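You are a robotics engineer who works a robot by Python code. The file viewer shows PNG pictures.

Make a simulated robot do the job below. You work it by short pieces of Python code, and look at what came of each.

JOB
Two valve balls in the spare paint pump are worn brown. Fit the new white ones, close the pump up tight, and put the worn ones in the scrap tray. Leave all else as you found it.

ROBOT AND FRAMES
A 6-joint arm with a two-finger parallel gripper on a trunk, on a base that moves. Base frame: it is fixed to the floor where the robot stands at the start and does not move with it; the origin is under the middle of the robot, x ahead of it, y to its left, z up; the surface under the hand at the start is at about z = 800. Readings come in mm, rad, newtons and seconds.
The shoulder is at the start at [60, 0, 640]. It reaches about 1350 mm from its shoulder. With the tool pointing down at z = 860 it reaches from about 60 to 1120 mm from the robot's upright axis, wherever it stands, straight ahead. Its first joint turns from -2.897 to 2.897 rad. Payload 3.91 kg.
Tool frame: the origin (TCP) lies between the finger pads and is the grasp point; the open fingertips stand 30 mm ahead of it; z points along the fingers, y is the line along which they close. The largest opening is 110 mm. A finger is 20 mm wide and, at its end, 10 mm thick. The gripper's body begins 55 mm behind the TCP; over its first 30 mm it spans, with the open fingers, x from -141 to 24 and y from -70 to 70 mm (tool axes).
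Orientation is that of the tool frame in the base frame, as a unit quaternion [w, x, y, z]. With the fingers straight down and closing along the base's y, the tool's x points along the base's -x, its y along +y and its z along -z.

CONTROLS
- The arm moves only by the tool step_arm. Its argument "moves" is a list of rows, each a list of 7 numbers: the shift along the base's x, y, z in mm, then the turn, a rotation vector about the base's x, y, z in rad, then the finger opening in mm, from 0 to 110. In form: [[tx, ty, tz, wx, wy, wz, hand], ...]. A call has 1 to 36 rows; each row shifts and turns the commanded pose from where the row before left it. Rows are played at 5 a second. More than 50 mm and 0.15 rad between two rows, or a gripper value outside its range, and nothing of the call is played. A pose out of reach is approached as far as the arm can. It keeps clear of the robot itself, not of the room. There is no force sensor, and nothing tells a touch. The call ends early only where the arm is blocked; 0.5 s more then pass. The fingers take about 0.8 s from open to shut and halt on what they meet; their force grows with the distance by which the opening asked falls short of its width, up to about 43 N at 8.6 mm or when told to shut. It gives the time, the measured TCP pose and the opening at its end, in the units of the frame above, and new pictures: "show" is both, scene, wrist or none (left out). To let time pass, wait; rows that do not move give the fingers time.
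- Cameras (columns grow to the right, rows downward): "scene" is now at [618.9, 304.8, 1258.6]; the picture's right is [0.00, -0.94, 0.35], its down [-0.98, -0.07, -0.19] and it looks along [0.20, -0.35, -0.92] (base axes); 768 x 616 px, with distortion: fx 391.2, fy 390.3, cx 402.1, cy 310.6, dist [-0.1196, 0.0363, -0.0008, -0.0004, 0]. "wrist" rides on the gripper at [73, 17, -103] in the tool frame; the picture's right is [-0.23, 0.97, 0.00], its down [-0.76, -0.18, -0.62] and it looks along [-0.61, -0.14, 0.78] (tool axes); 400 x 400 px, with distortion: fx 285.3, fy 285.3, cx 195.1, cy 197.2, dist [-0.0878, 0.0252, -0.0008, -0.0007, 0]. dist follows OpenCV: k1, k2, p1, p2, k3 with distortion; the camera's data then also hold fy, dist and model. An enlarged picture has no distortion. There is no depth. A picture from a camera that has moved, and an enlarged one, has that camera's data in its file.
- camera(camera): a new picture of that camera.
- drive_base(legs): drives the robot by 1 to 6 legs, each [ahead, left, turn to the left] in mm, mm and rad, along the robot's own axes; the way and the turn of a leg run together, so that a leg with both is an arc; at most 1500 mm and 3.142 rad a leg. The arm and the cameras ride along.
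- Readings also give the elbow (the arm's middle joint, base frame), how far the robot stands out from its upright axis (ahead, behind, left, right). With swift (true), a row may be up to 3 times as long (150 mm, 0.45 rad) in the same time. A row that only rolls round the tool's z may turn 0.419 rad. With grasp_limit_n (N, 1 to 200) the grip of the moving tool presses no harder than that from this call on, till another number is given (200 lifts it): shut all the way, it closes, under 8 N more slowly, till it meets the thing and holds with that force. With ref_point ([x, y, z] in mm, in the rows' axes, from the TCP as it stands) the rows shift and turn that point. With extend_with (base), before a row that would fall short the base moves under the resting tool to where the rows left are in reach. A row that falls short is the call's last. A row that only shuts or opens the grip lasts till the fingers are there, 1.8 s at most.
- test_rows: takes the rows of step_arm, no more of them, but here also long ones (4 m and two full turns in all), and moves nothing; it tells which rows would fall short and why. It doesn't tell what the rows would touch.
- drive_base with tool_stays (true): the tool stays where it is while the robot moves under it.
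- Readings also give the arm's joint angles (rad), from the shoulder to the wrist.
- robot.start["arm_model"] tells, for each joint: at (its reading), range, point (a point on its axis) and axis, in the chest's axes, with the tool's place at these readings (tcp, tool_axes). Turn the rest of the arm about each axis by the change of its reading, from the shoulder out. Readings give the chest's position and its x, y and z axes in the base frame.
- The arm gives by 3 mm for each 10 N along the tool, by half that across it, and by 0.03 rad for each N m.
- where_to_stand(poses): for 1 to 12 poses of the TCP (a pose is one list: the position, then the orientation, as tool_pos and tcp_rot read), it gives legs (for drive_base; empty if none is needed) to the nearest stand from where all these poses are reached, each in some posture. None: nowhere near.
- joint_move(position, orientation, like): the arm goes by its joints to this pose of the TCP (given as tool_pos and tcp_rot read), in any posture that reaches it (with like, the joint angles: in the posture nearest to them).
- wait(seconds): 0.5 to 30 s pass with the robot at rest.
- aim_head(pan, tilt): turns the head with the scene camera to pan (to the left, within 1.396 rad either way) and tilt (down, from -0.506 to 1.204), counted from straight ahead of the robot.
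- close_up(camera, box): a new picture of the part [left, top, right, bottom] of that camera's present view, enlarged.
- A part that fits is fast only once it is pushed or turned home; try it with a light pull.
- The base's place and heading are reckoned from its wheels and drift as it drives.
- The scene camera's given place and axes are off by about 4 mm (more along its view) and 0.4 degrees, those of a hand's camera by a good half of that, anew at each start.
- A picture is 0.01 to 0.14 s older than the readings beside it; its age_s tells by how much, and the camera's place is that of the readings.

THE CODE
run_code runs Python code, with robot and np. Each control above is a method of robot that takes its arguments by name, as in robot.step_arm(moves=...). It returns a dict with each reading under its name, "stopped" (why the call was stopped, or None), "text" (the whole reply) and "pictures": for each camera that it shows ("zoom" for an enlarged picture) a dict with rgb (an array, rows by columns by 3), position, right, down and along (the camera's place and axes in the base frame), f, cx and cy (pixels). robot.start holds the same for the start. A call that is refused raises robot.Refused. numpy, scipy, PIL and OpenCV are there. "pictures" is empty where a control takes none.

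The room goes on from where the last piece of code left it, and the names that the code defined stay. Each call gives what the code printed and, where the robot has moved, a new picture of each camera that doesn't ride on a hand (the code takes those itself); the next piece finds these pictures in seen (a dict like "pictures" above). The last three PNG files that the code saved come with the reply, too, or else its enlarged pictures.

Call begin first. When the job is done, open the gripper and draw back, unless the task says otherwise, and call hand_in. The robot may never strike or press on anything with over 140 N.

Request:
begin()

```text
The code runs in /workdir/runs/start0.
t: 0.0
tool_pos: [490.0, 335.5, 1208.1]
tcp_rot: [0.0, 0.001, 1.0, -0.001]
width: 109.9
joint angles: [-0.661, -0.038, 0.0, 1.358, 0.0, 1.82, 0.661]
elbow: [80.5, 13.8, 1232.4]
robot x, y, heading: [-1.3, 1.8, 0.0]
stands out: [634.0, 305.0, 405.0, 305.0]
chest position: [62.1, 0.9, 640.0]
chest axes: [[1.0, 0.0, -0.0024], [0.0, 1.0, -0.0011], [0.0024, 0.0011, 1.0]]
head pan, tilt: [-0.361, -0.201]
at 0 s; pictures: scene
```

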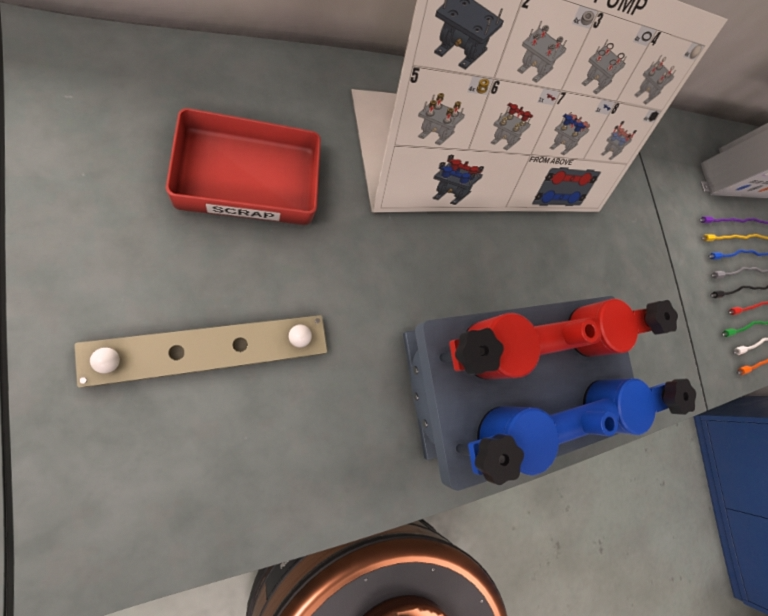

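```python
print(robot.start.keys())
for k,v in robot.start.items():
    if k not in('pictures','text'): print(k,v)
print({k:(v if k!='rgb' else v.shape) for k,v in robot.start['pictures']['scene'].items()})
r=robot.close_up(camera='scene',box=[380,0,730,220])
r=robot.close_up(camera='scene',box=[400,270,710,500])
r=robot.close_up(camera='scene',box=[60,280,340,420])
```

```text
dict_keys(['stopped', 'text', 't', 'tool_pos', 'tcp_rot', 'width', 'joint angles', 'elbow', 'robot x, y, heading', 'stands out', 'chest position', 'chest axes', 'head pan, tilt', 'pictures', 'arm_model'])
stopped None
t 0.0
tool_pos [490.0, 335.5, 1208.1]
tcp_rot [0.0, 0.001, 1.0, -0.001]
width 109.9
joint angles [-0.661, -0.038, 0.0, 1.358, 0.0, 1.82, 0.661]
elbow [80.5, 13.8, 1232.4]
robot x, y, heading [-1.3, 1.8, 0.0]
stands out [634.0, 305.0, 405.0, 305.0]
chest position [62.1, 0.9, 640.0]
chest axes [[1.0, 0.0, -0.0024], [0.0, 1.0, -0.0011], [0.0024, 0.0011, 1.0]]
head pan, tilt [-0.361, -0.201]
arm_model {'at': [-0.66148, -0.03787, 0.0, 1.35769, -0.00087, 1.82038, 0.66131], 'range': [[-2.86234, 2.86234], [-1.46608, 2.05949], [0.0, 0.0], [0.03491, 2.56563], [-2.86234, 2.86234], [-2.00713, 2.00713], [-3.00197, 3.00197]], 'point': [[-1.2, -0.5, -149.3], [-1.5, -0.7, 0.7], [-7.2, -5.0, 178.4], [15.9, 13.3, 594.8], [140.4, 110.3, 683.5], [424.7, 331.6, 776.8], [424.9, 331.7, 706.8]], 'axis': [[0.0024, 0.0011, -1.0], [-0.6142, 0.7891, -0.0006], [0.0, 0.0, 0.0], [-0.6142, 0.7891, -0.0006], [0.7638, 0.5948, 0.2507], [-0.6141, 0.7892, -0.0014], [0.0039, 0.0012, -1.0]], 'slides': [False, False, False, False, False, False, False], 'tcp': [425.5, 331.9, 571.8], 'tool_axes': [[-1.0, 0.0001, -0.0039], [0.0001, 1.0, 0.0012], [0.0039, 0.0012, -1.0]]}
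{'position': array([ 618.9,  304.8, 1258.6]), 'right': array([ 2.000e-04, -9.354e-01,  3.537e-01]), 'down': array([-0.9801, -0.0705, -0.1858]), 'along': array([ 0.1987, -0.3466, -0.9167]), 'f': 391.2, 'cx': 402.1, 'cy': 310.6, 'fy': 390.3, 'dist': array([-0.1196,  0.0363, -0.0008, -0.0004,  0.    ]), 'model': 'radial', 'age_s': 0.098, 'rgb': (616, 768, 3)}
at 0 s; pictures: 002_zoom.png, 003_zoom.png, 004_zoom.png
```

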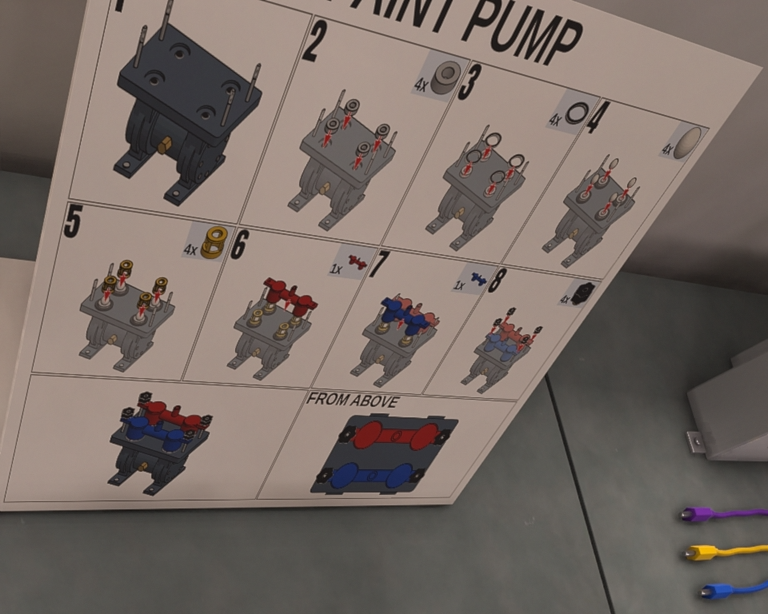

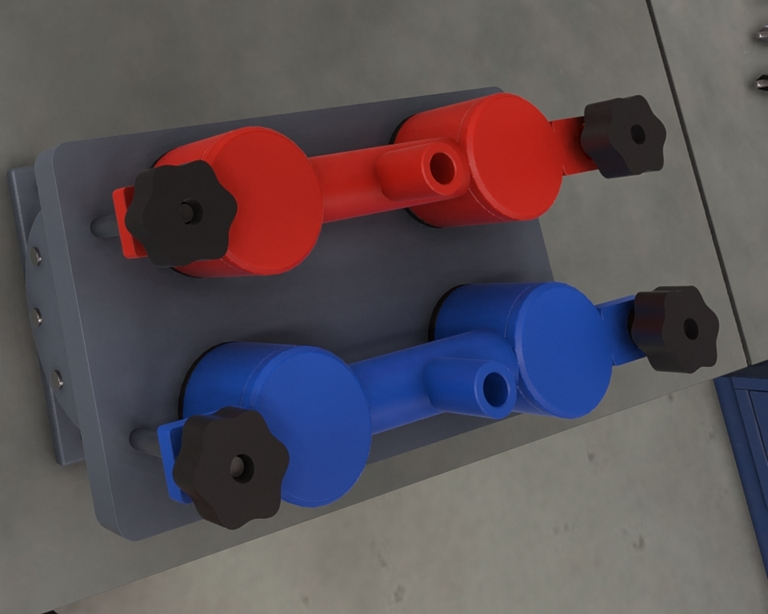

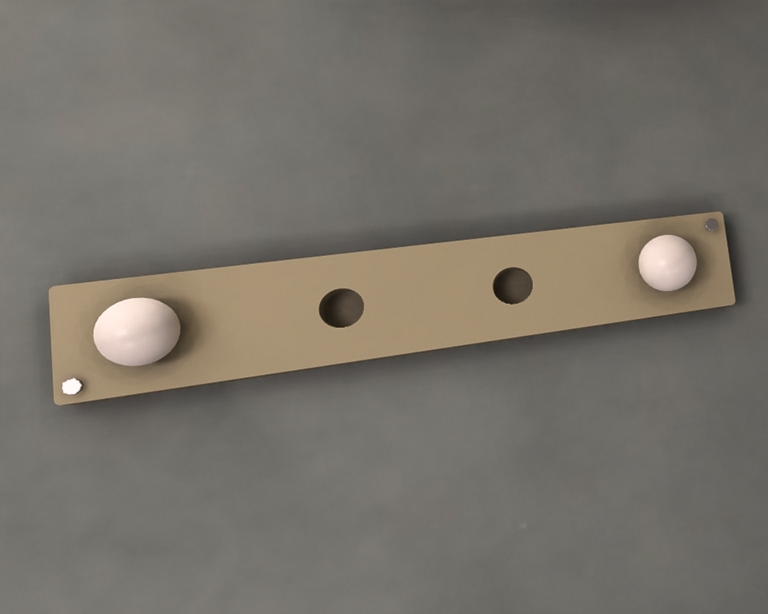

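```python
r=robot.close_up(camera='scene',box=[390,60,550,170])
r=robot.close_up(camera='scene',box=[510,0,720,110])
r=robot.close_up(camera='scene',box=[400,90,670,215])
```

```text
at 0 s; pictures: 005_zoom.png, 006_zoom.png, 007_zoom.png
```

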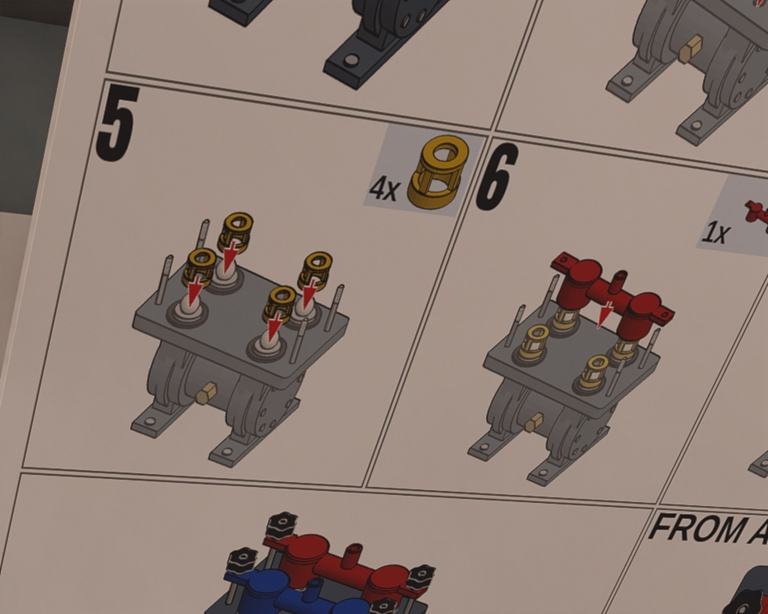

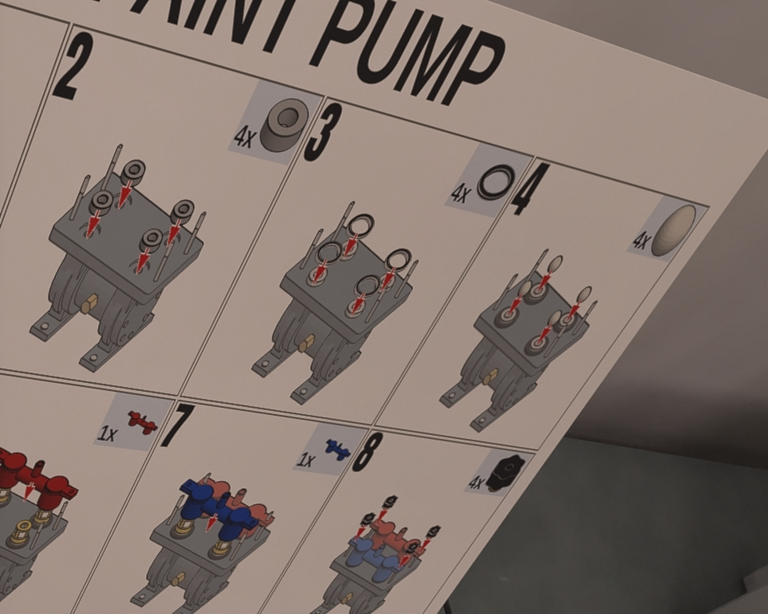

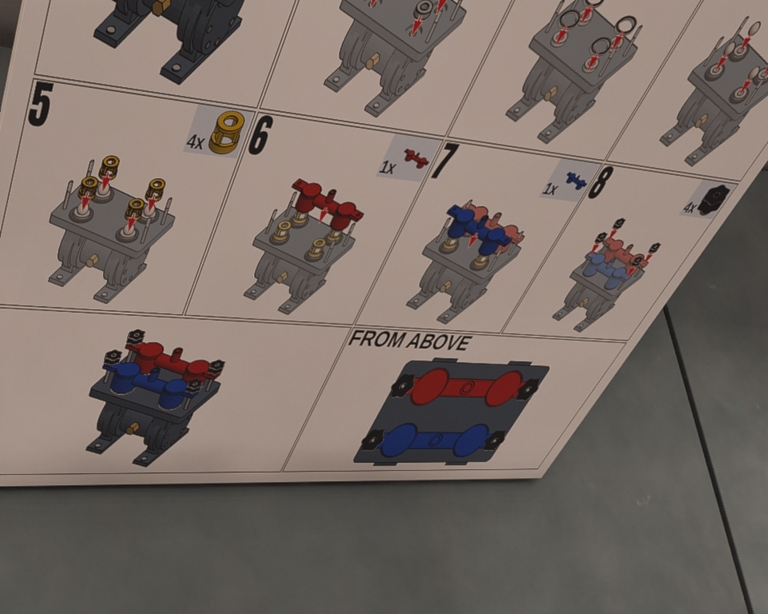

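```python
from PIL import Image
import cv2
def save(p,name,scale=1):
    im=Image.fromarray(np.array(p['rgb']).astype(np.uint8))
    if scale!=1: im=im.resize((int(im.width*scale),int(im.height*scale)),Image.LANCZOS)
    im.save(name)
r=robot.camera(camera='wrist')
print(r['text'])
w=r['pictures']['wrist']
print({k:(v if k!='rgb' else v.shape) for k,v in w.items()})
save(w,'w.png',2)
```

```text
taken
{'position': array([ 417.7,  352.7, 1310.8]), 'right': array([ 0.2277,  0.9737, -0.0017]), 'down': array([ 0.7625, -0.1772,  0.6222]), 'along': array([ 0.6055, -0.143 , -0.7828]), 'f': 285.3, 'cx': 195.1, 'cy': 197.2, 'fy': 285.3, 'dist': array([-0.0878,  0.0252, -0.0008, -0.0007,  0.    ]), 'model': 'radial', 'age_s': 0.119, 'rgb': (400, 400, 3)}
at 0 s; pictures: w.png
```

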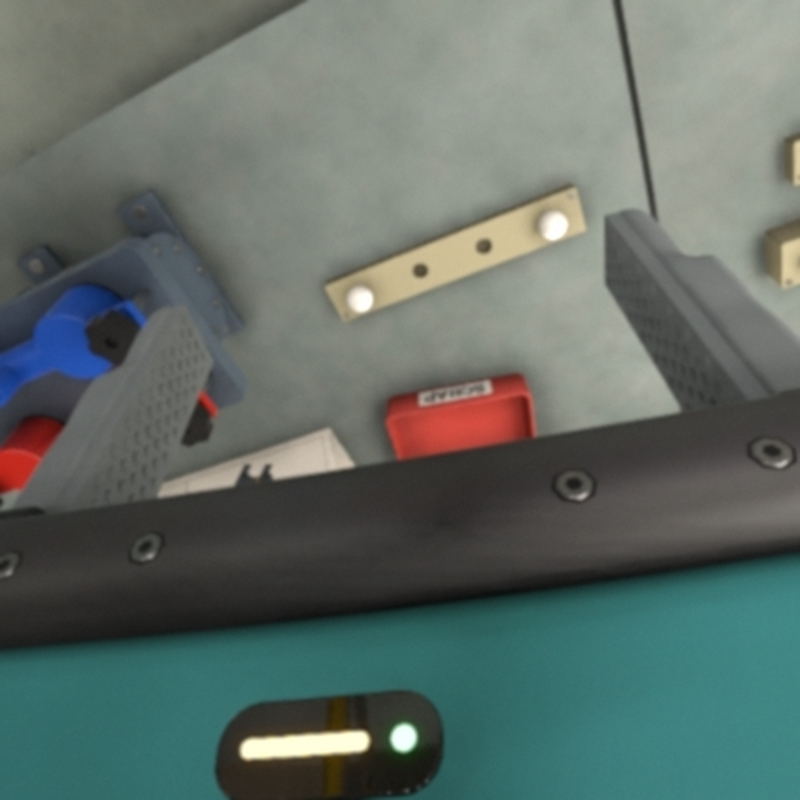

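```python
from scipy.spatial.transform import Rotation as Rot
def K(p): return np.array([[p['f'],0,p['cx']],[0,p.get('fy',p['f']),p['cy']],[0,0,1.]])
def D(p): 
    d=p.get('dist',None)
    return np.zeros(5) if d is None else np.array(d,float)
def Rc(p): return np.array([p['right'],p['down'],p['along']],float).T
def ray(p,u,v):
    x=cv2.undistortPointsIter(np.array([[[u,v]]],float),K(p),D(p),None,None,(3,100,1e-9))[0,0]
    d=Rc(p)@np.array([x[0],x[1],1.]); return np.array(p['position'],float),d/np.linalg.norm(d)
def onz(p,u,v,z):
    o,d=ray(p,u,v); return o+d*(z-o[2])/d[2]
def proj(p,X):
    X=np.atleast_2d(np.array(X,float)); c=(X-np.array(p['position']))@Rc(p)
    return cv2.projectPoints(c,np.zeros(3),np.zeros(3),K(p),D(p))[0][:,0]
def tri(obs):
    A=np.zeros((3,3));b=np.zeros(3);R=[]
    for p,u,v in obs:
        o,d=ray(p,u,v);M=np.eye(3)-np.outer(d,d);A+=M;b+=M@o;R.append((o,M))
    X=np.linalg.solve(A,b)
    return X,[round(float(np.linalg.norm(M@(X-o))),2) for o,M in R]
def q2R(q): return Rot.from_quat([q[1],q[2],q[3],q[0]])
np.set_printoptions(precision=2,suppress=True,linewidth=150)
s0=robot.start['pictures']['scene']; w0=w
for n,u,v,z in [('ball L',104,360,825),('ball R',300,335,825),('tray',245,165,810),('knob1',480,350,1000),('knob2',499,459,1000),('knob3',661,316,1000),('knob4',680,396,1000),('edge',420,520,800),('edge',700,412,800),('card',372,210,800),('card',600,210,800)]:
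    print(n,onz(s0,u,v,z))
r=robot.step_arm(moves=[[0,-40,0,0,0,0,110],[0,-40,0,0,0,0,110],[0,-40,0,0,0,0,110]],show='both')
print(r['text'])
s1=r['pictures']['scene'];w1=r['pictures']['wrist']
print({k:(v if k!='rgb' else v.shape) for k,v in s1.items()})
save(w1,'w.png',2)
```

```text
ball L [641.96 447.67 825.  ]
ball R [676.97 260.29 825.  ]
tray [879.72 336.11 810.  ]
knob1 [ 648.55  142.94 1000.  ]
knob2 [ 566.09  128.86 1000.  ]
knob3 [ 689.67  -79.3  1000.  ]
knob4 [ 607.6   -95.52 1000.  ]
edge [460.61 108.11 800.  ]
edge [ 567.78 -460.48  800.  ]
card [850.96 173.88 800.  ]
card [ 929.23 -246.88  800.  ]
t: 2.0
tool_pos: [489.5, 213.8, 1207.2]
tcp_rot: [-0.001, 0.001, 1.0, -0.001]
width: 109.9
joint angles: [-0.464, -0.147, 0.0, 1.466, -0.002, 1.824, 0.464]
elbow: [23.4, -18.9, 1231.8]
joints allow a turn about the tool's z of: [2.269, -3.142]
robot x, y, heading: [-1.3, 1.8, 0.0]
stands out: [632.0, 305.0, 305.0, 305.0]
chest position: [61.9, 0.6, 640.1]
chest axes: [[1.0, 0.0, -0.0021], [0.0, 1.0, -0.0006], [0.0021, 0.0006, 1.0]]
head pan, tilt: [-0.361, -0.201]
{'position': array([ 616.9,  184.3, 1258.6]), 'right': array([ 0.  , -0.94,  0.35]), 'down': array([-0.98, -0.07, -0.18]), 'along': array([ 0.2 , -0.35, -0.92]), 'f': 391.2, 'cx': 402.1, 'cy': 310.6, 'fy': 390.3, 'dist': array([-0.12,  0.04, -0.  , -0.  ,  0.  ]), 'model': 'radial', 'age_s': 0.116, 'rgb': (616, 768, 3)}
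at 2 s; pictures: scene, w.png
```

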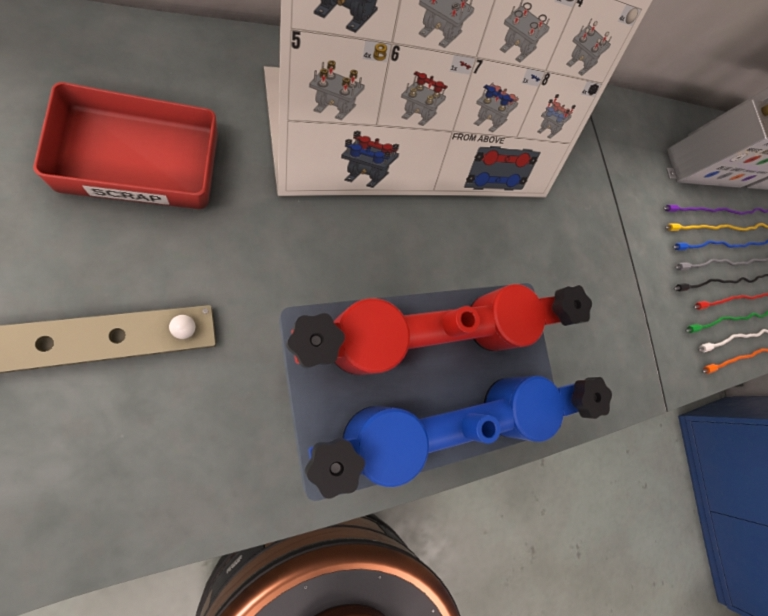

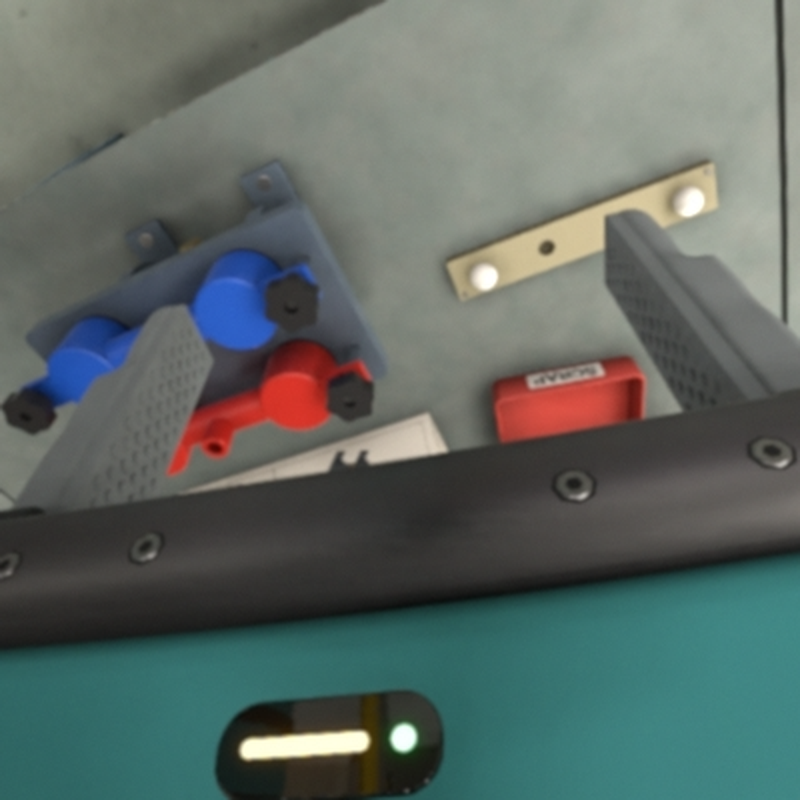

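```python
for n,a,b in [('knobRL',(483,351),(316,340)),('knobBL',(504,460),(336,468)),('knobRR',(668,316),(580,304)),('knobBR',(686,396),(598,397)),('portR',(590,331),(467,319)),('portB',(609,424),(488,429)),('ballR',(300,335),(182,326)),('hole',(240,344),(117,335)),('cardBL',(372,211),(279,195)),('cardBR',(599,211),(546,197))]:
    print(n,tri([(s0,*a),(s1,*b)]))
r=robot.aim_head(pan=0,tilt=0.6)
print(r['text'])
s2=r['pictures']['scene']
print({k:(v if k!='rgb' else v.shape) for k,v in s2.items()})
```

```text
knobRL (array([ 646.56,  149.03, 1013.82]), [0.25, 0.25])
knobBL (array([ 568.5 ,  134.6 , 1014.61]), [0.46, 0.46])
knobRR (array([ 687.7 ,  -74.44, 1010.94]), [0.29, 0.29])
knobBR (array([ 608.1 ,  -84.25, 1013.44]), [0.2, 0.2])
portR (array([ 666.39,   42.11, 1015.61]), [0.33, 0.33])
portB (array([ 587.95,   25.96, 1013.56]), [0.24, 0.24])
ballR (array([677.53, 259.92, 821.47]), [0.09, 0.09])
hole (array([665.76, 322.59, 810.84]), [0.2, 0.2])
cardBL (array([852.29, 172.25, 794.36]), [0.06, 0.06])
cardBR (array([ 926.61, -244.18,  799.65]), [0.27, 0.27])
t: 3.5
tool_pos: [489.5, 213.8, 1207.2]
tcp_rot: [-0.001, 0.001, 1.0, -0.001]
width: 109.9
joint angles: [-0.464, -0.147, 0.0, 1.466, -0.002, 1.824, 0.464]
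elbow: [21.9, -16.6, 1232.3]
robot x, y, heading: [-1.3, 1.8, 0.0]
stands out: [599.0, 305.0, 305.0, 305.0]
chest position: [61.9, 0.6, 640.0]
chest axes: [[1.0, 0.0, -0.0021], [0.0, 1.0, -0.0006], [0.0021, 0.0006, 1.0]]
head pan, tilt: [-0.028, 0.541]
cut short: leg 1
{'position': array([ 548.6,  211.6, 1246.6]), 'right': array([ 0.  , -1.  ,  0.03]), 'down': array([-0.86,  0.02,  0.52]), 'along': array([-0.52, -0.03, -0.86]), 'f': 391.2, 'cx': 402.1, 'cy': 310.6, 'fy': 390.3, 'dist': array([-0.12,  0.04, -0.  , -0.  ,  0.  ]), 'model': 'radial', 'age_s': 0.107, 'rgb': (616, 768, 3)}
at 4 s; pictures: scene
```

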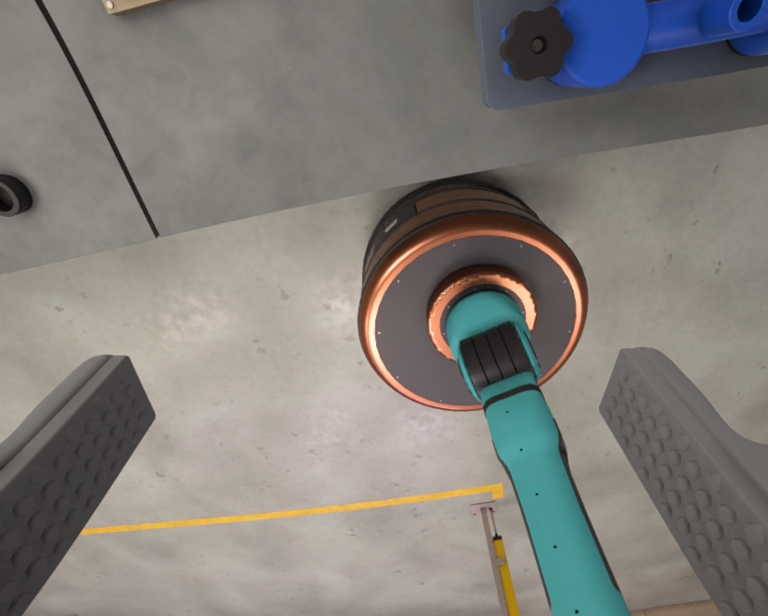

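```python
r=robot.aim_head(pan=0,tilt=0.0)
print(r['text'])
s3=r['pictures']['scene']
print({k:(v if k!='rgb' else v.shape) for k,v in s3.items()})
```

```text
t: 4.9
tool_pos: [489.6, 213.8, 1207.2]
tcp_rot: [-0.001, 0.001, 1.0, -0.001]
width: 109.9
joint angles: [-0.464, -0.147, 0.0, 1.466, -0.002, 1.824, 0.464]
elbow: [21.9, -16.6, 1232.3]
robot x, y, heading: [-1.3, 1.8, 0.0]
stands out: [616.0, 305.0, 305.0, 305.0]
chest position: [61.9, 0.6, 640.0]
chest axes: [[1.0, 0.0, -0.0021], [0.0, 1.0, -0.0006], [0.0021, 0.0006, 1.0]]
head pan, tilt: [-0.002, 0.0]
{'position': array([ 599.2,  213.9, 1246.3]), 'right': array([ 0., -1.,  0.]), 'down': array([-1.,  0.,  0.]), 'along': array([-0., -0., -1.]), 'f': 391.2, 'cx': 402.1, 'cy': 310.6, 'fy': 390.3, 'dist': array([-0.12,  0.04, -0.  , -0.  ,  0.  ]), 'model': 'radial', 'age_s': 0.102, 'rgb': (616, 768, 3)}
at 5 s; pictures: scene
```

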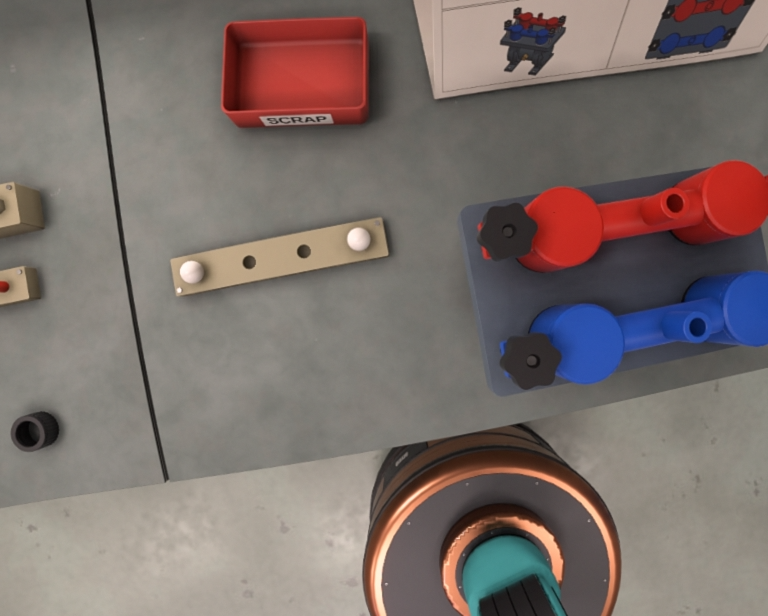

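```python
R0=Rot.from_matrix(np.diag([-1.,1,-1]))
def Ry(yaw): return Rot.from_rotvec([0,0,yaw])*R0
st={'r':r,'w':110.0}
LOG=[]
def upd(r):
    st['r']=r
    return r
def pose():
    r=st['r']; return np.array(r['tool_pos'],float), q2R(r['tcp_rot'])
def yaw_of(R):
    M=(R*R0.inv()).as_matrix(); return np.arctan2(M[1,0],M[0,0])
def brief(r=None):
    r=r or st['r']
    R=q2R(r['tcp_rot'])
    print('t',r['t'],'pos',r['tool_pos'],'yaw %.3f'%yaw_of(R),'z-axis',np.round(R.as_matrix()[:,2],3).tolist(),'w',r['width'],'q',r['joint angles'],'stopped',r['stopped'])
def step(rows,**kw):
    rows=[[float(x) for x in row] for row in rows]
    r=None
    for i in range(0,len(rows),36):
        r=upd(robot.step_arm(moves=rows[i:i+36],**kw))
        st['w']=rows[min(i+35,len(rows)-1)][6]
        if r['stopped']: print('STOPPED',r['stopped'],r['text']);break
    return r
def rel(d=(0,0,0),rv=(0,0,0),w=None,v=40,av=0.14,pad=0,**kw):
    d=np.array(d,float);rv=np.array(rv,float)
    w=st['w'] if w is None else w
    n=int(max(1,np.ceil(np.linalg.norm(d)/v),np.ceil(np.linalg.norm(rv)/av)))
    rows=[[*(d/n),*(rv/n),w] for i in range(n)]+[[0]*6+[w]]*pad
    return step(rows,**kw)
def go(p=None,R=None,w=None,v=40,av=0.14,fix=1,tol=0.5,**kw):
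    p0,Rn=pose()
    p=p0 if p is None else np.array(p,float)
    if R is not None and not isinstance(R,Rot): R=Ry(R)
    for i in range(1+fix):
        p0,Rn=pose()
        rv=(R*Rn.inv()).as_rotvec() if R is not None else np.zeros(3)
        if i>0 and np.linalg.norm(p-p0)<tol and np.linalg.norm(rv)<0.004: break
        r=rel(p-p0,rv,w,v,av,**kw)
        if r['stopped']: break
    return r
PICS={}
def snap(name,cam='scene',sv=False,scale=1):
    r=robot.camera(camera=cam); p=r['pictures'][cam]
    p['tool']=pose(); p['head']=st['r'].get('head pan, tilt'); p['cam']=cam
    PICS[name]=p
    if sv: save(p,name+'.png',scale)
    return p
def zoom(box,cam='scene',name=None):
    r=robot.close_up(camera=cam,box=[int(x) for x in box]); p=r['pictures']['zoom']
    p['tool']=pose(); p['head']=st['r'].get('head pan, tilt'); p['cam']=cam
    if name: PICS[name]=p
    return p
go([520,30,1207],0.0); brief()
a1=snap('a1')
z=zoom([180,170,630,480],name='a1z')
print({k:(v if k!='rgb' else v.shape) for k,v in z.items()})
```

```text
t 7.1 pos [519.2, 28.8, 1207.3] yaw -0.002 z-axis [-0.002, -0.002, -1.0] w 109.9 q [-0.063, -0.178, 0.0, 1.494, -0.002, 1.824, 0.063] stopped None
{'position': array([ 630.3,   28.7, 1245.8]), 'right': array([-0., -1.,  0.]), 'down': array([-1.,  0.,  0.]), 'along': array([-0., -0., -1.]), 'f': 628.6, 'cx': 378.3, 'cy': 281.3, 'age_s': 0.097, 'rgb': (614, 768, 3), 'tool': (array([ 519.2,   28.8, 1207.3]), Rotation.from_matrix(array([[-1.,  0., -0.],
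                            [ 0.,  1., -0.],
                            [ 0., -0., -1.]]))), 'head': [-0.002, 0.0], 'cam': 'scene'}
at 7 s; pictures: scene, 018_zoom.png
```

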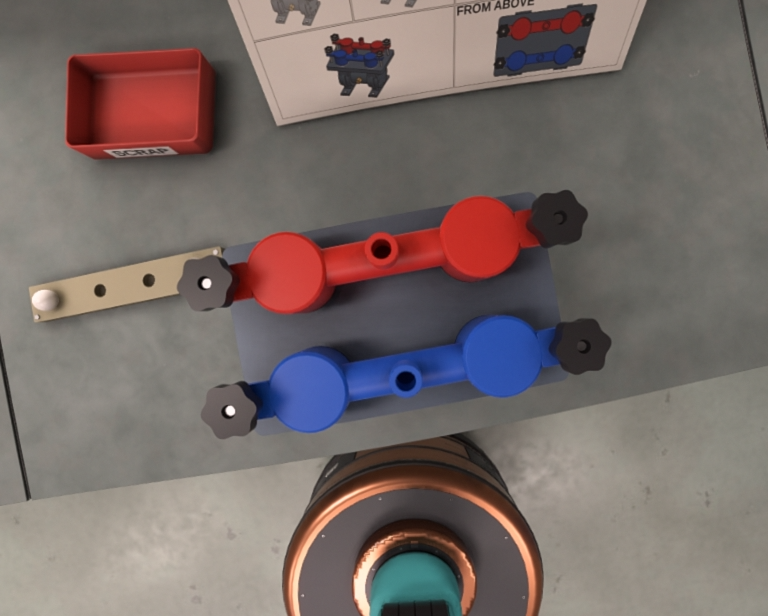

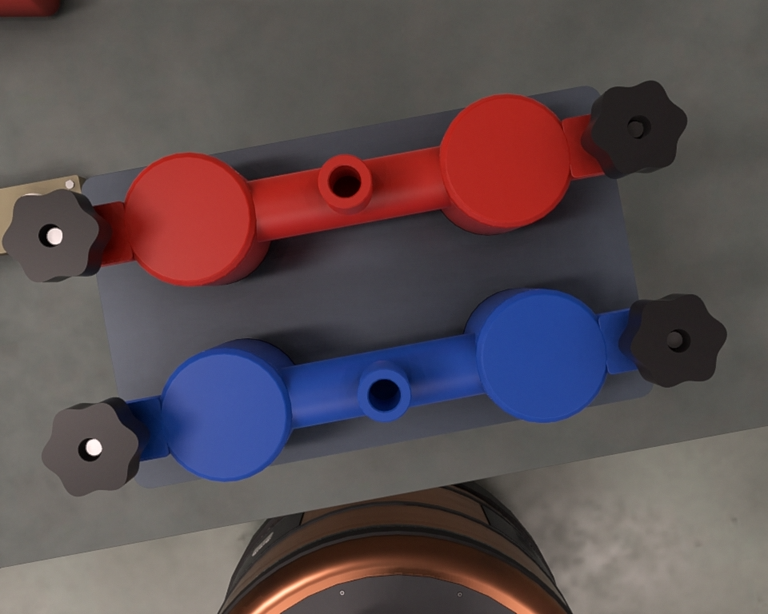

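```python
upd(robot.aim_head(pan=0,tilt=-0.5))
go([310,-20,1207],0.0,fix=0)
Rp=Rot.from_rotvec([0,0,0.18])*Rot.from_rotvec([0,-0.6,0])*R0
print(robot.test_rows(moves=[[0,0,-250,*(Rp*pose()[1].inv()).as_rotvec(),110]])['text'])
```

```text
every row is in reach
at 11 s; pictures: scene
```

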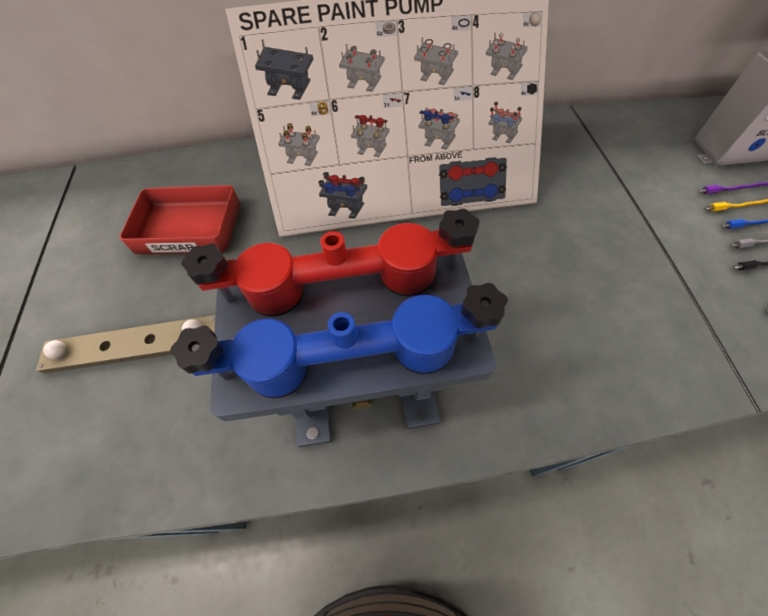

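```python
b0=snap('b0')
b0z=zoom([150,190,530,460],name='b0z')
go([300,-25,960],Rp,fix=0);brief()
b1=snap('b1')
```

```text
t 12.5 pos [296.9, -22.8, 962.3] yaw 0.173 z-axis [0.554, 0.1, -0.827] w 109.9 q [0.351, -0.845, 0.0, 2.384, 0.326, 1.096, -0.6] stopped None
at 12 s; pictures: scene, 025_zoom.png
```

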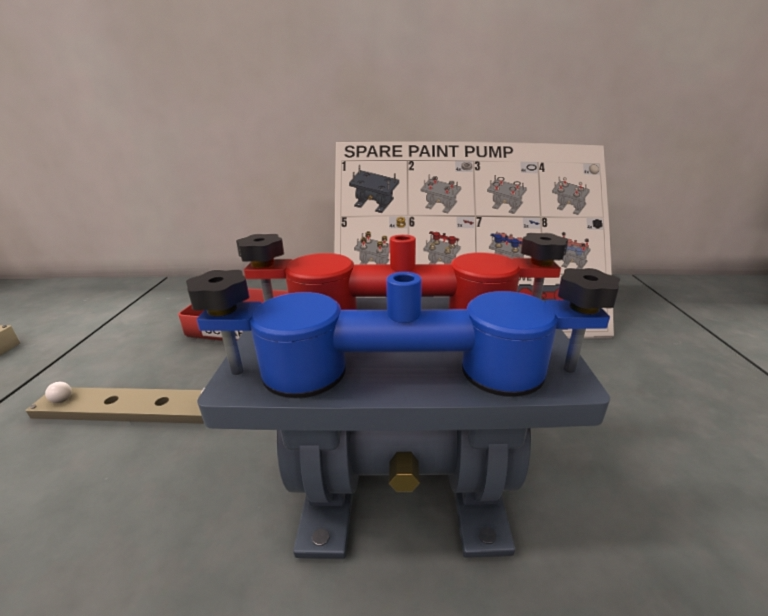

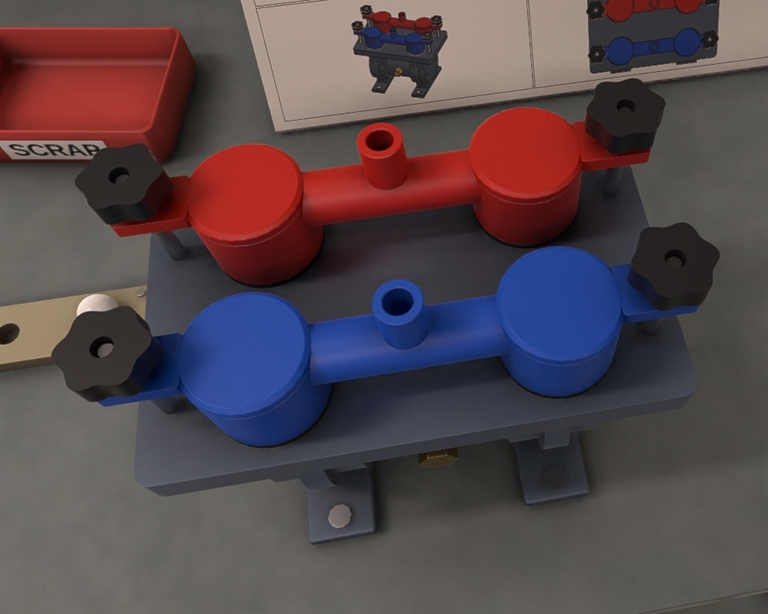

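```python
b1L=zoom([175,220,375,410],name='b1L')
b1R=zoom([440,220,640,410],name='b1R')
b1C=zoom([330,135,620,275],name='b1C')
```

```text
at 12 s; pictures: 029_zoom.png, 030_zoom.png, 031_zoom.png
```

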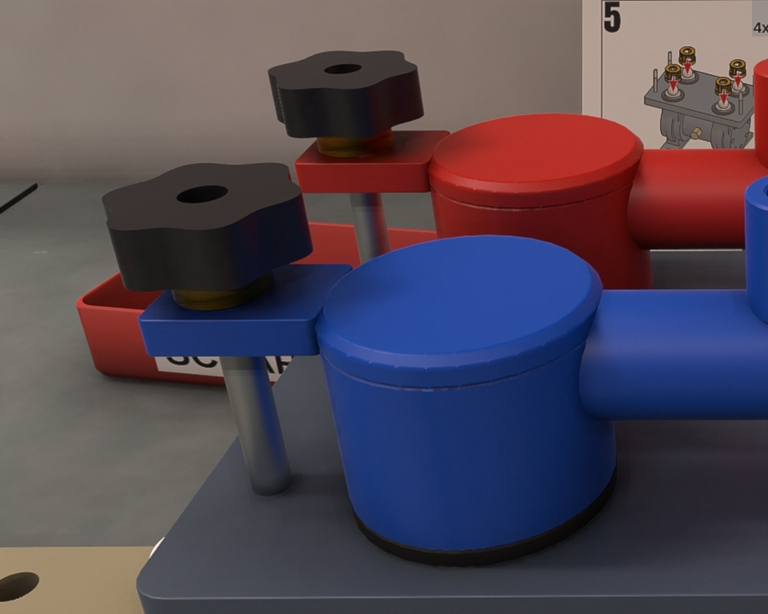

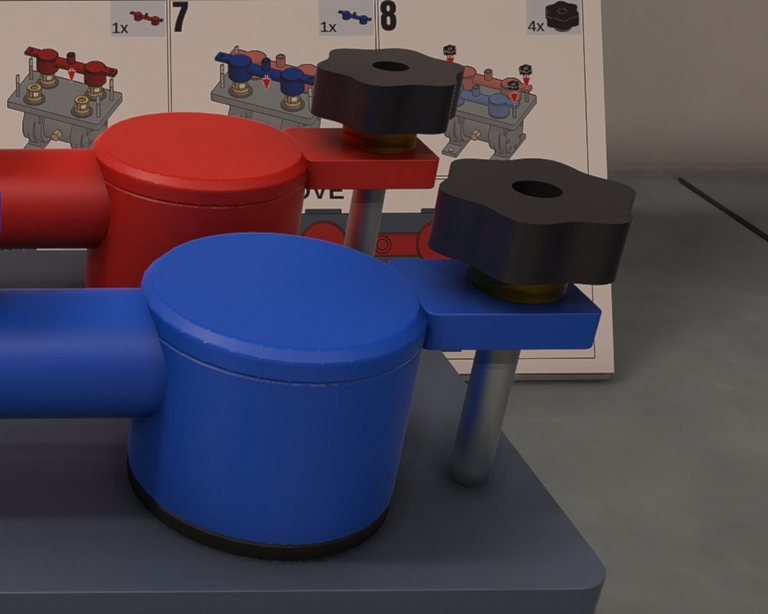

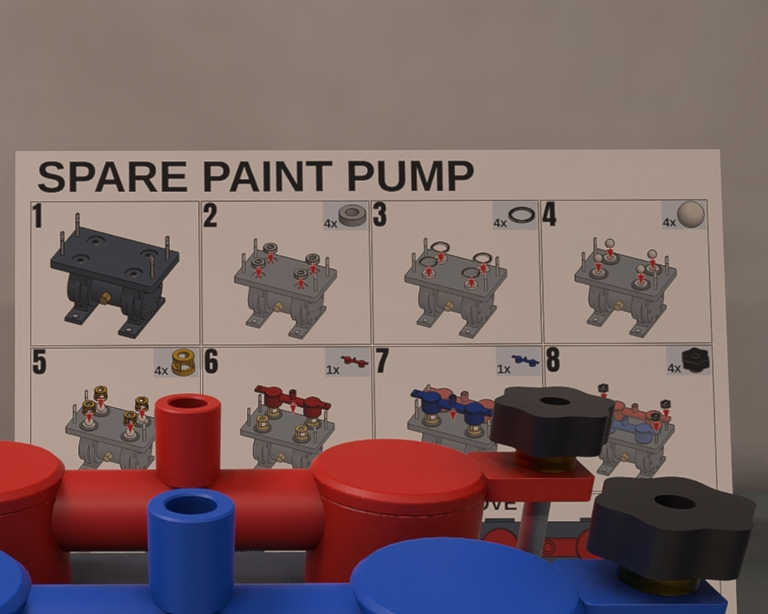

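```python
a1z=PICS['a1z']
F={'RL':[(a1z,51,235),(b0z,119,176),(b1L,343,68)],
'BL':[(a1z,90,448),(b0z,102,347),(b1L,202,194)],
'RR':[(a1z,639,126),(b0z,626,105),(b1R,391,66)],
'BR':[(a1z,678,340),(b0z,675,258),(b1R,537,189)],
'pR':[(a1z,345,181),(b0z,380,140),(b1C,188,402)],
'pB':[(a1z,384,394),(b0z,398,300),(b1C,191,501)],
'cardTL':[(b0,227,8),(b1,335,142)],
'footbolt':[(b0z,340,516),(b1,320,536)],
'studBL':[(b0z,172,406),(b1L,270,487)],
'capBL':[(a1z,225,413),(b0z,245,348),(b1L,461,297)],
'capBR':[(a1z,542,356),(b0z,559,302),(b1R,283,294)],
}
P={}
for k,v in F.items():
    P[k],e=tri(v);print(k,P[k],e)
print(np.linalg.norm(P['RL']-P['RR']),np.linalg.norm(P['BL']-P['BR']),np.linalg.norm(P['RL']-P['BL']))
def onplane(p,u,v,X0,n):
    o,d=ray(p,u,v); return o+d*((X0-o)@n)/(d@n)
eu=(P['BL']-P['BR']);eu[2]=0;eu/=np.linalg.norm(eu); ex=np.array([eu[1],-eu[0],0]);print(eu,ex,np.arctan2(ex[1],ex[0]))
print('cardTR',onplane(b1,604,146,P['cardTL'],ex))
for n,u,v,off in [('knob top front',215,232,-16),('knob bottom front',222,291,-16),('ear top',230,320,-12),('ear bottom',230,355,-12),('hub bottom',222,308,-9),('cap top',470,350,-24),('cap bottom',490,550,-25),('oring bottom',490,565,-25),('tube top',680,290,0),('tube bot',680,418,0)]:
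    print(n,onplane(b1L,u,v,P['BL']+off*ex,ex))
```

```text
RL [ 647.32  148.35 1012.83] [0.84, 0.32, 1.16]
BL [ 568.81  133.85 1013.18] [0.92, 0.24, 1.12]
RR [ 687.85  -68.17 1012.56] [0.63, 0.81, 0.5]
BR [ 608.47  -82.35 1013.18] [0.67, 0.65, 0.52]
pR [ 667.28   40.17 1012.7 ] [0.35, 0.4, 0.55]
pB [ 588.61   25.71 1013.84] [0.46, 0.47, 0.52]
cardTL [1001.51  202.79 1059.94] [1.04, 1.04]
footbolt [548.5   84.08 811.51] [0.27, 0.27]
studBL [569.46 134.54 946.25] [0.47, 0.47]
capBL [577.34  89.43 991.63] [0.91, 0.84, 0.76]
capBR [599.73 -37.91 991.66] [0.32, 0.9, 0.62]
220.2790620428136 219.8034469476885 79.84467671645177
[-0.18  0.98  0.  ] [0.98 0.18 0.  ] 0.1814615012259092
cardTR [1078.02 -214.21 1059.46]
knob top front [ 554.88  121.11 1012.28]
knob bottom front [ 554.64  122.37 1000.89]
ear top [558.23 124.99 992.91]
ear bottom [557.94 126.55 985.55]
hub bottom [560.73 127.99 993.8 ]
cap top [554.81  77.16 993.23]
cap bottom [553.58  78.29 950.23]
oring bottom [553.51  78.7  946.63]
tube top [584.65  47.5  992.41]
tube bot [584.41  48.78 963.27]
at 12 s; pictures: none, as the robot has not moved
```

```python
go([310,-20,1150],0.18,fix=0)
r=upd(robot.aim_head(pan=0,tilt=0.5));print(r['text'])
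go([630,33,1150],0.18);brief()
c0=snap('c0')
snap('c0w','wrist',sv=True,scale=2)
print(st['r']['text'])
```

```text
t: 15.6
tool_pos: [311.2, -23.3, 1146.2]
tcp_rot: [0.002, -0.089, 0.996, 0.001]
width: 109.9
joint angles: [0.093, -0.543, 0.0, 1.862, 0.002, 1.819, -0.272]
elbow: [-207.6, 25.2, 1174.4]
robot x, y, heading: [-1.3, 1.8, 0.0]
stands out: [427.0, 305.0, 305.0, 305.0]
chest position: [60.4, 0.9, 640.2]
chest axes: [[1.0, 0.0, -0.0003], [0.0, 1.0, -0.0001], [0.0003, 0.0001, 1.0]]
head pan, tilt: [-0.002, 0.497]
t 19.6 pos [630.6, 32.6, 1150.3] yaw 0.180 z-axis [-0.002, -0.0, -1.0] w 109.9 q [-0.059, -0.024, 0.0, 1.452, 0.0, 1.714, -0.122] stopped None
t: 19.6
tool_pos: [630.6, 32.6, 1150.3]
tcp_rot: [-0.001, -0.09, 0.996, 0.0]
width: 109.9
joint angles: [-0.059, -0.024, 0.0, 1.452, 0.0, 1.714, -0.122]
elbow: [91.8, 0.0, 1234.5]
joints allow a turn about the tool's z of: [3.142, -2.793]
robot x, y, heading: [-1.3, 1.8, 0.0]
stands out: [745.0, 305.0, 305.0, 305.0]
chest position: [62.0, 0.4, 639.7]
chest axes: [[1.0, 0.0, -0.0029], [0.0, 1.0, -0.0001], [0.0029, 0.0001, 1.0]]
head pan, tilt: [-0.002, 0.497]
at 20 s; pictures: scene, c0w.png
```

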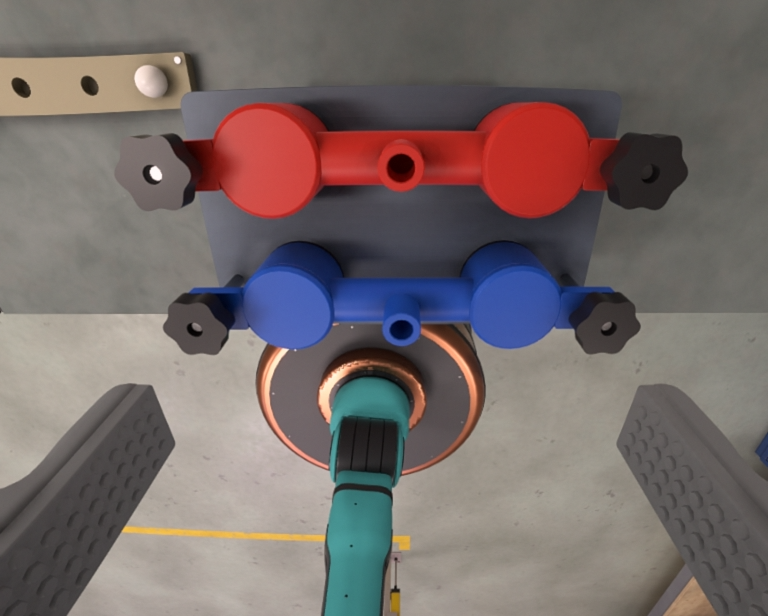

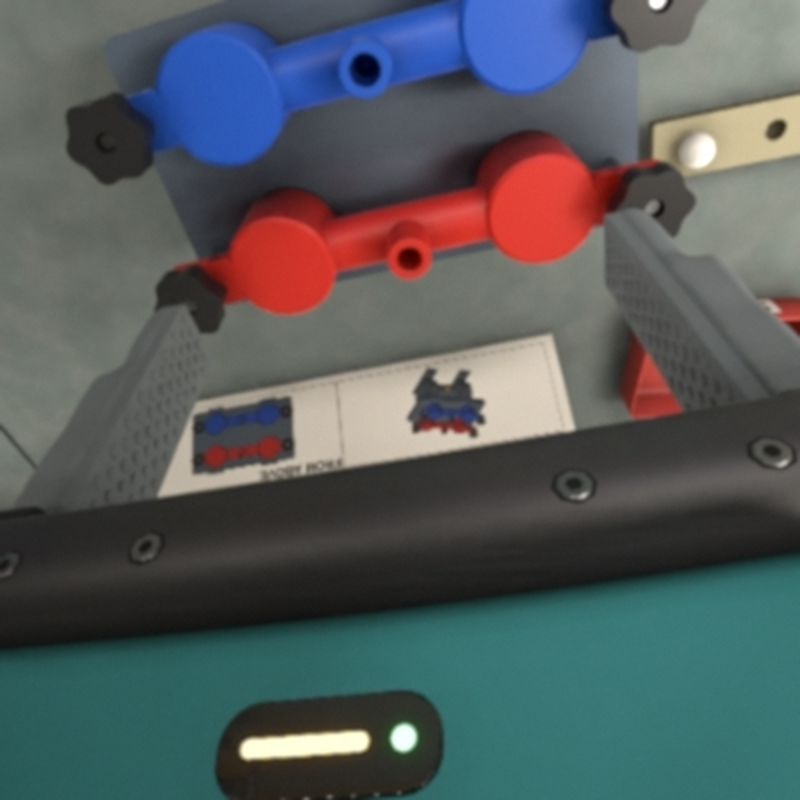

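```python
def turn_to(yaw,p=None,w=None,av=0.14,fix=1):
    # explicit unwrapped yaw move
    p0,Rn=pose(); y0=yaw_of(Rn)
    p=p0 if p is None else np.array(p,float)
    if abs(yaw-y0)>0.5:
        if np.linalg.norm(p-p0)<0.01: rel((0,0,0),(0,0,yaw-y0),w,av=0.4)
        else: rel(p-p0,(0,0,yaw-y0),w,av=av)
    return go(p,yaw,w,fix=fix)
CAL=['c0']
i=1
for yaw,p in [(1.3,[630,33,1150]),(2.5,[630,33,1150]),(2.5,[600,30,1080]),(1.3,[620,40,1080]),(0.18,[600,28,1080]),(-1.2,[630,20,1080]),(-2.3,[650,33,1080]),(-2.3,[630,33,1150]),(-1.0,[630,33,1150])]:
    r=turn_to(yaw,p,fix=0);brief()
    if r['stopped']:break
    snap('c%d'%i);snap('c%dw'%i,'wrist');CAL.append('c%d'%i);i+=1
def mosaic(names,fn,cols=3,scale=0.5):
    ims=[cv2.resize(np.array(PICS[n]['rgb']) if isinstance(n,str) else n,None,fx=scale,fy=scale,interpolation=cv2.INTER_AREA if scale<1 else cv2.INTER_CUBIC) for n in names]
    h=max(i.shape[0] for i in ims);w_=max(i.shape[1] for i in ims)
    rows=int(np.ceil(len(ims)/cols));M=np.zeros((rows*h,cols*w_,3),np.uint8)
    for k,im in enumerate(ims): M[(k//cols)*h:(k//cols)*h+im.shape[0],(k%cols)*w_:(k%cols)*w_+im.shape[1]]=im
    Image.fromarray(M).save(fn)
mosaic(CAL[1:],'m.png')
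for n in CAL:
    p=PICS[n];t,R=p['tool'];print(n,R.inv().apply(p['position']-t),Rot.from_matrix(R.as_matrix().T@Rc(p)).as_rotvec().round(4).tolist())
```

```text
t 22.3 pos [630.9, 33.5, 1149.8] yaw 1.297 z-axis [0.0, 0.0, -1.0] w 109.9 q [-0.059, -0.023, 0.0, 1.449, 0.0, 1.712, -1.237] stopped None
t 24.9 pos [630.4, 33.7, 1149.7] yaw 2.501 z-axis [-0.002, 0.001, -1.0] w 109.9 q [-0.059, -0.023, 0.0, 1.45, 0.0, 1.714, -2.44] stopped None
t 25.7 pos [597.9, 29.6, 1078.3] yaw 2.501 z-axis [-0.002, 0.001, -1.0] w 109.9 q [-0.054, -0.096, 0.0, 1.656, -0.002, 1.58, -2.443] stopped None
t 28.6 pos [619.3, 39.3, 1078.8] yaw 1.303 z-axis [-0.008, 0.007, -1.0] w 109.9 q [-0.068, -0.056, 0.0, 1.618, 0.005, 1.585, -1.234] stopped None
t 31.3 pos [600.2, 26.6, 1081.8] yaw 0.174 z-axis [-0.002, 0.002, -1.0] w 109.9 q [-0.049, -0.093, 0.0, 1.649, 0.002, 1.585, -0.126] stopped None
t 34.1 pos [630.1, 19.7, 1080.0] yaw -1.195 z-axis [-0.002, 0.001, -1.0] w 109.9 q [-0.035, -0.045, 0.0, 1.602, 0.0, 1.578, 1.23] stopped None
t 36.8 pos [650.0, 32.8, 1079.3] yaw -2.301 z-axis [-0.003, -0.003, -1.0] w 109.9 q [-0.056, -0.007, 0.0, 1.564, -0.002, 1.587, 2.358] stopped None
t 37.7 pos [632.2, 32.4, 1152.1] yaw -2.299 z-axis [0.003, 0.003, -1.0] w 109.9 q [-0.054, -0.021, 0.0, 1.445, 0.003, 1.71, 2.356] stopped None
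t 40.7 pos [629.2, 33.5, 1150.6] yaw -1.002 z-axis [-0.004, 0.002, -1.0] w 109.9 q [-0.059, -0.023, 0.0, 1.449, 0.002, 1.716, 1.061] stopped None
c0 [-62.38   0.82 -37.82] [-0.389, 0.3922, -1.5356]
c1 [-63.89  -0.03 -38.7 ] [-0.3897, 0.3914, -1.5346]
c2 [-63.25  -0.38 -38.28] [-0.3909, 0.3901, -1.5329]
c3 [-63.05  -0.28 -38.38] [-0.3911, 0.3899, -1.5322]
c4 [-63.73  -0.75 -37.92] [-0.3896, 0.3926, -1.5334]
c5 [-63.49   0.06 -37.52] [-0.389, 0.3923, -1.5347]
c6 [-63.17  -0.24 -38.1 ] [-0.39, 0.3875, -1.5366]
c7 [-63.07   0.22 -38.82] [-0.3895, 0.393, -1.5345]
c8 [-63.85  -0.11 -37.89] [-0.39, 0.3917, -1.533]
c9 [-63.48   1.01 -38.23] [-0.3895, 0.3909, -1.5346]
at 41 s; pictures: scene, m.png
```

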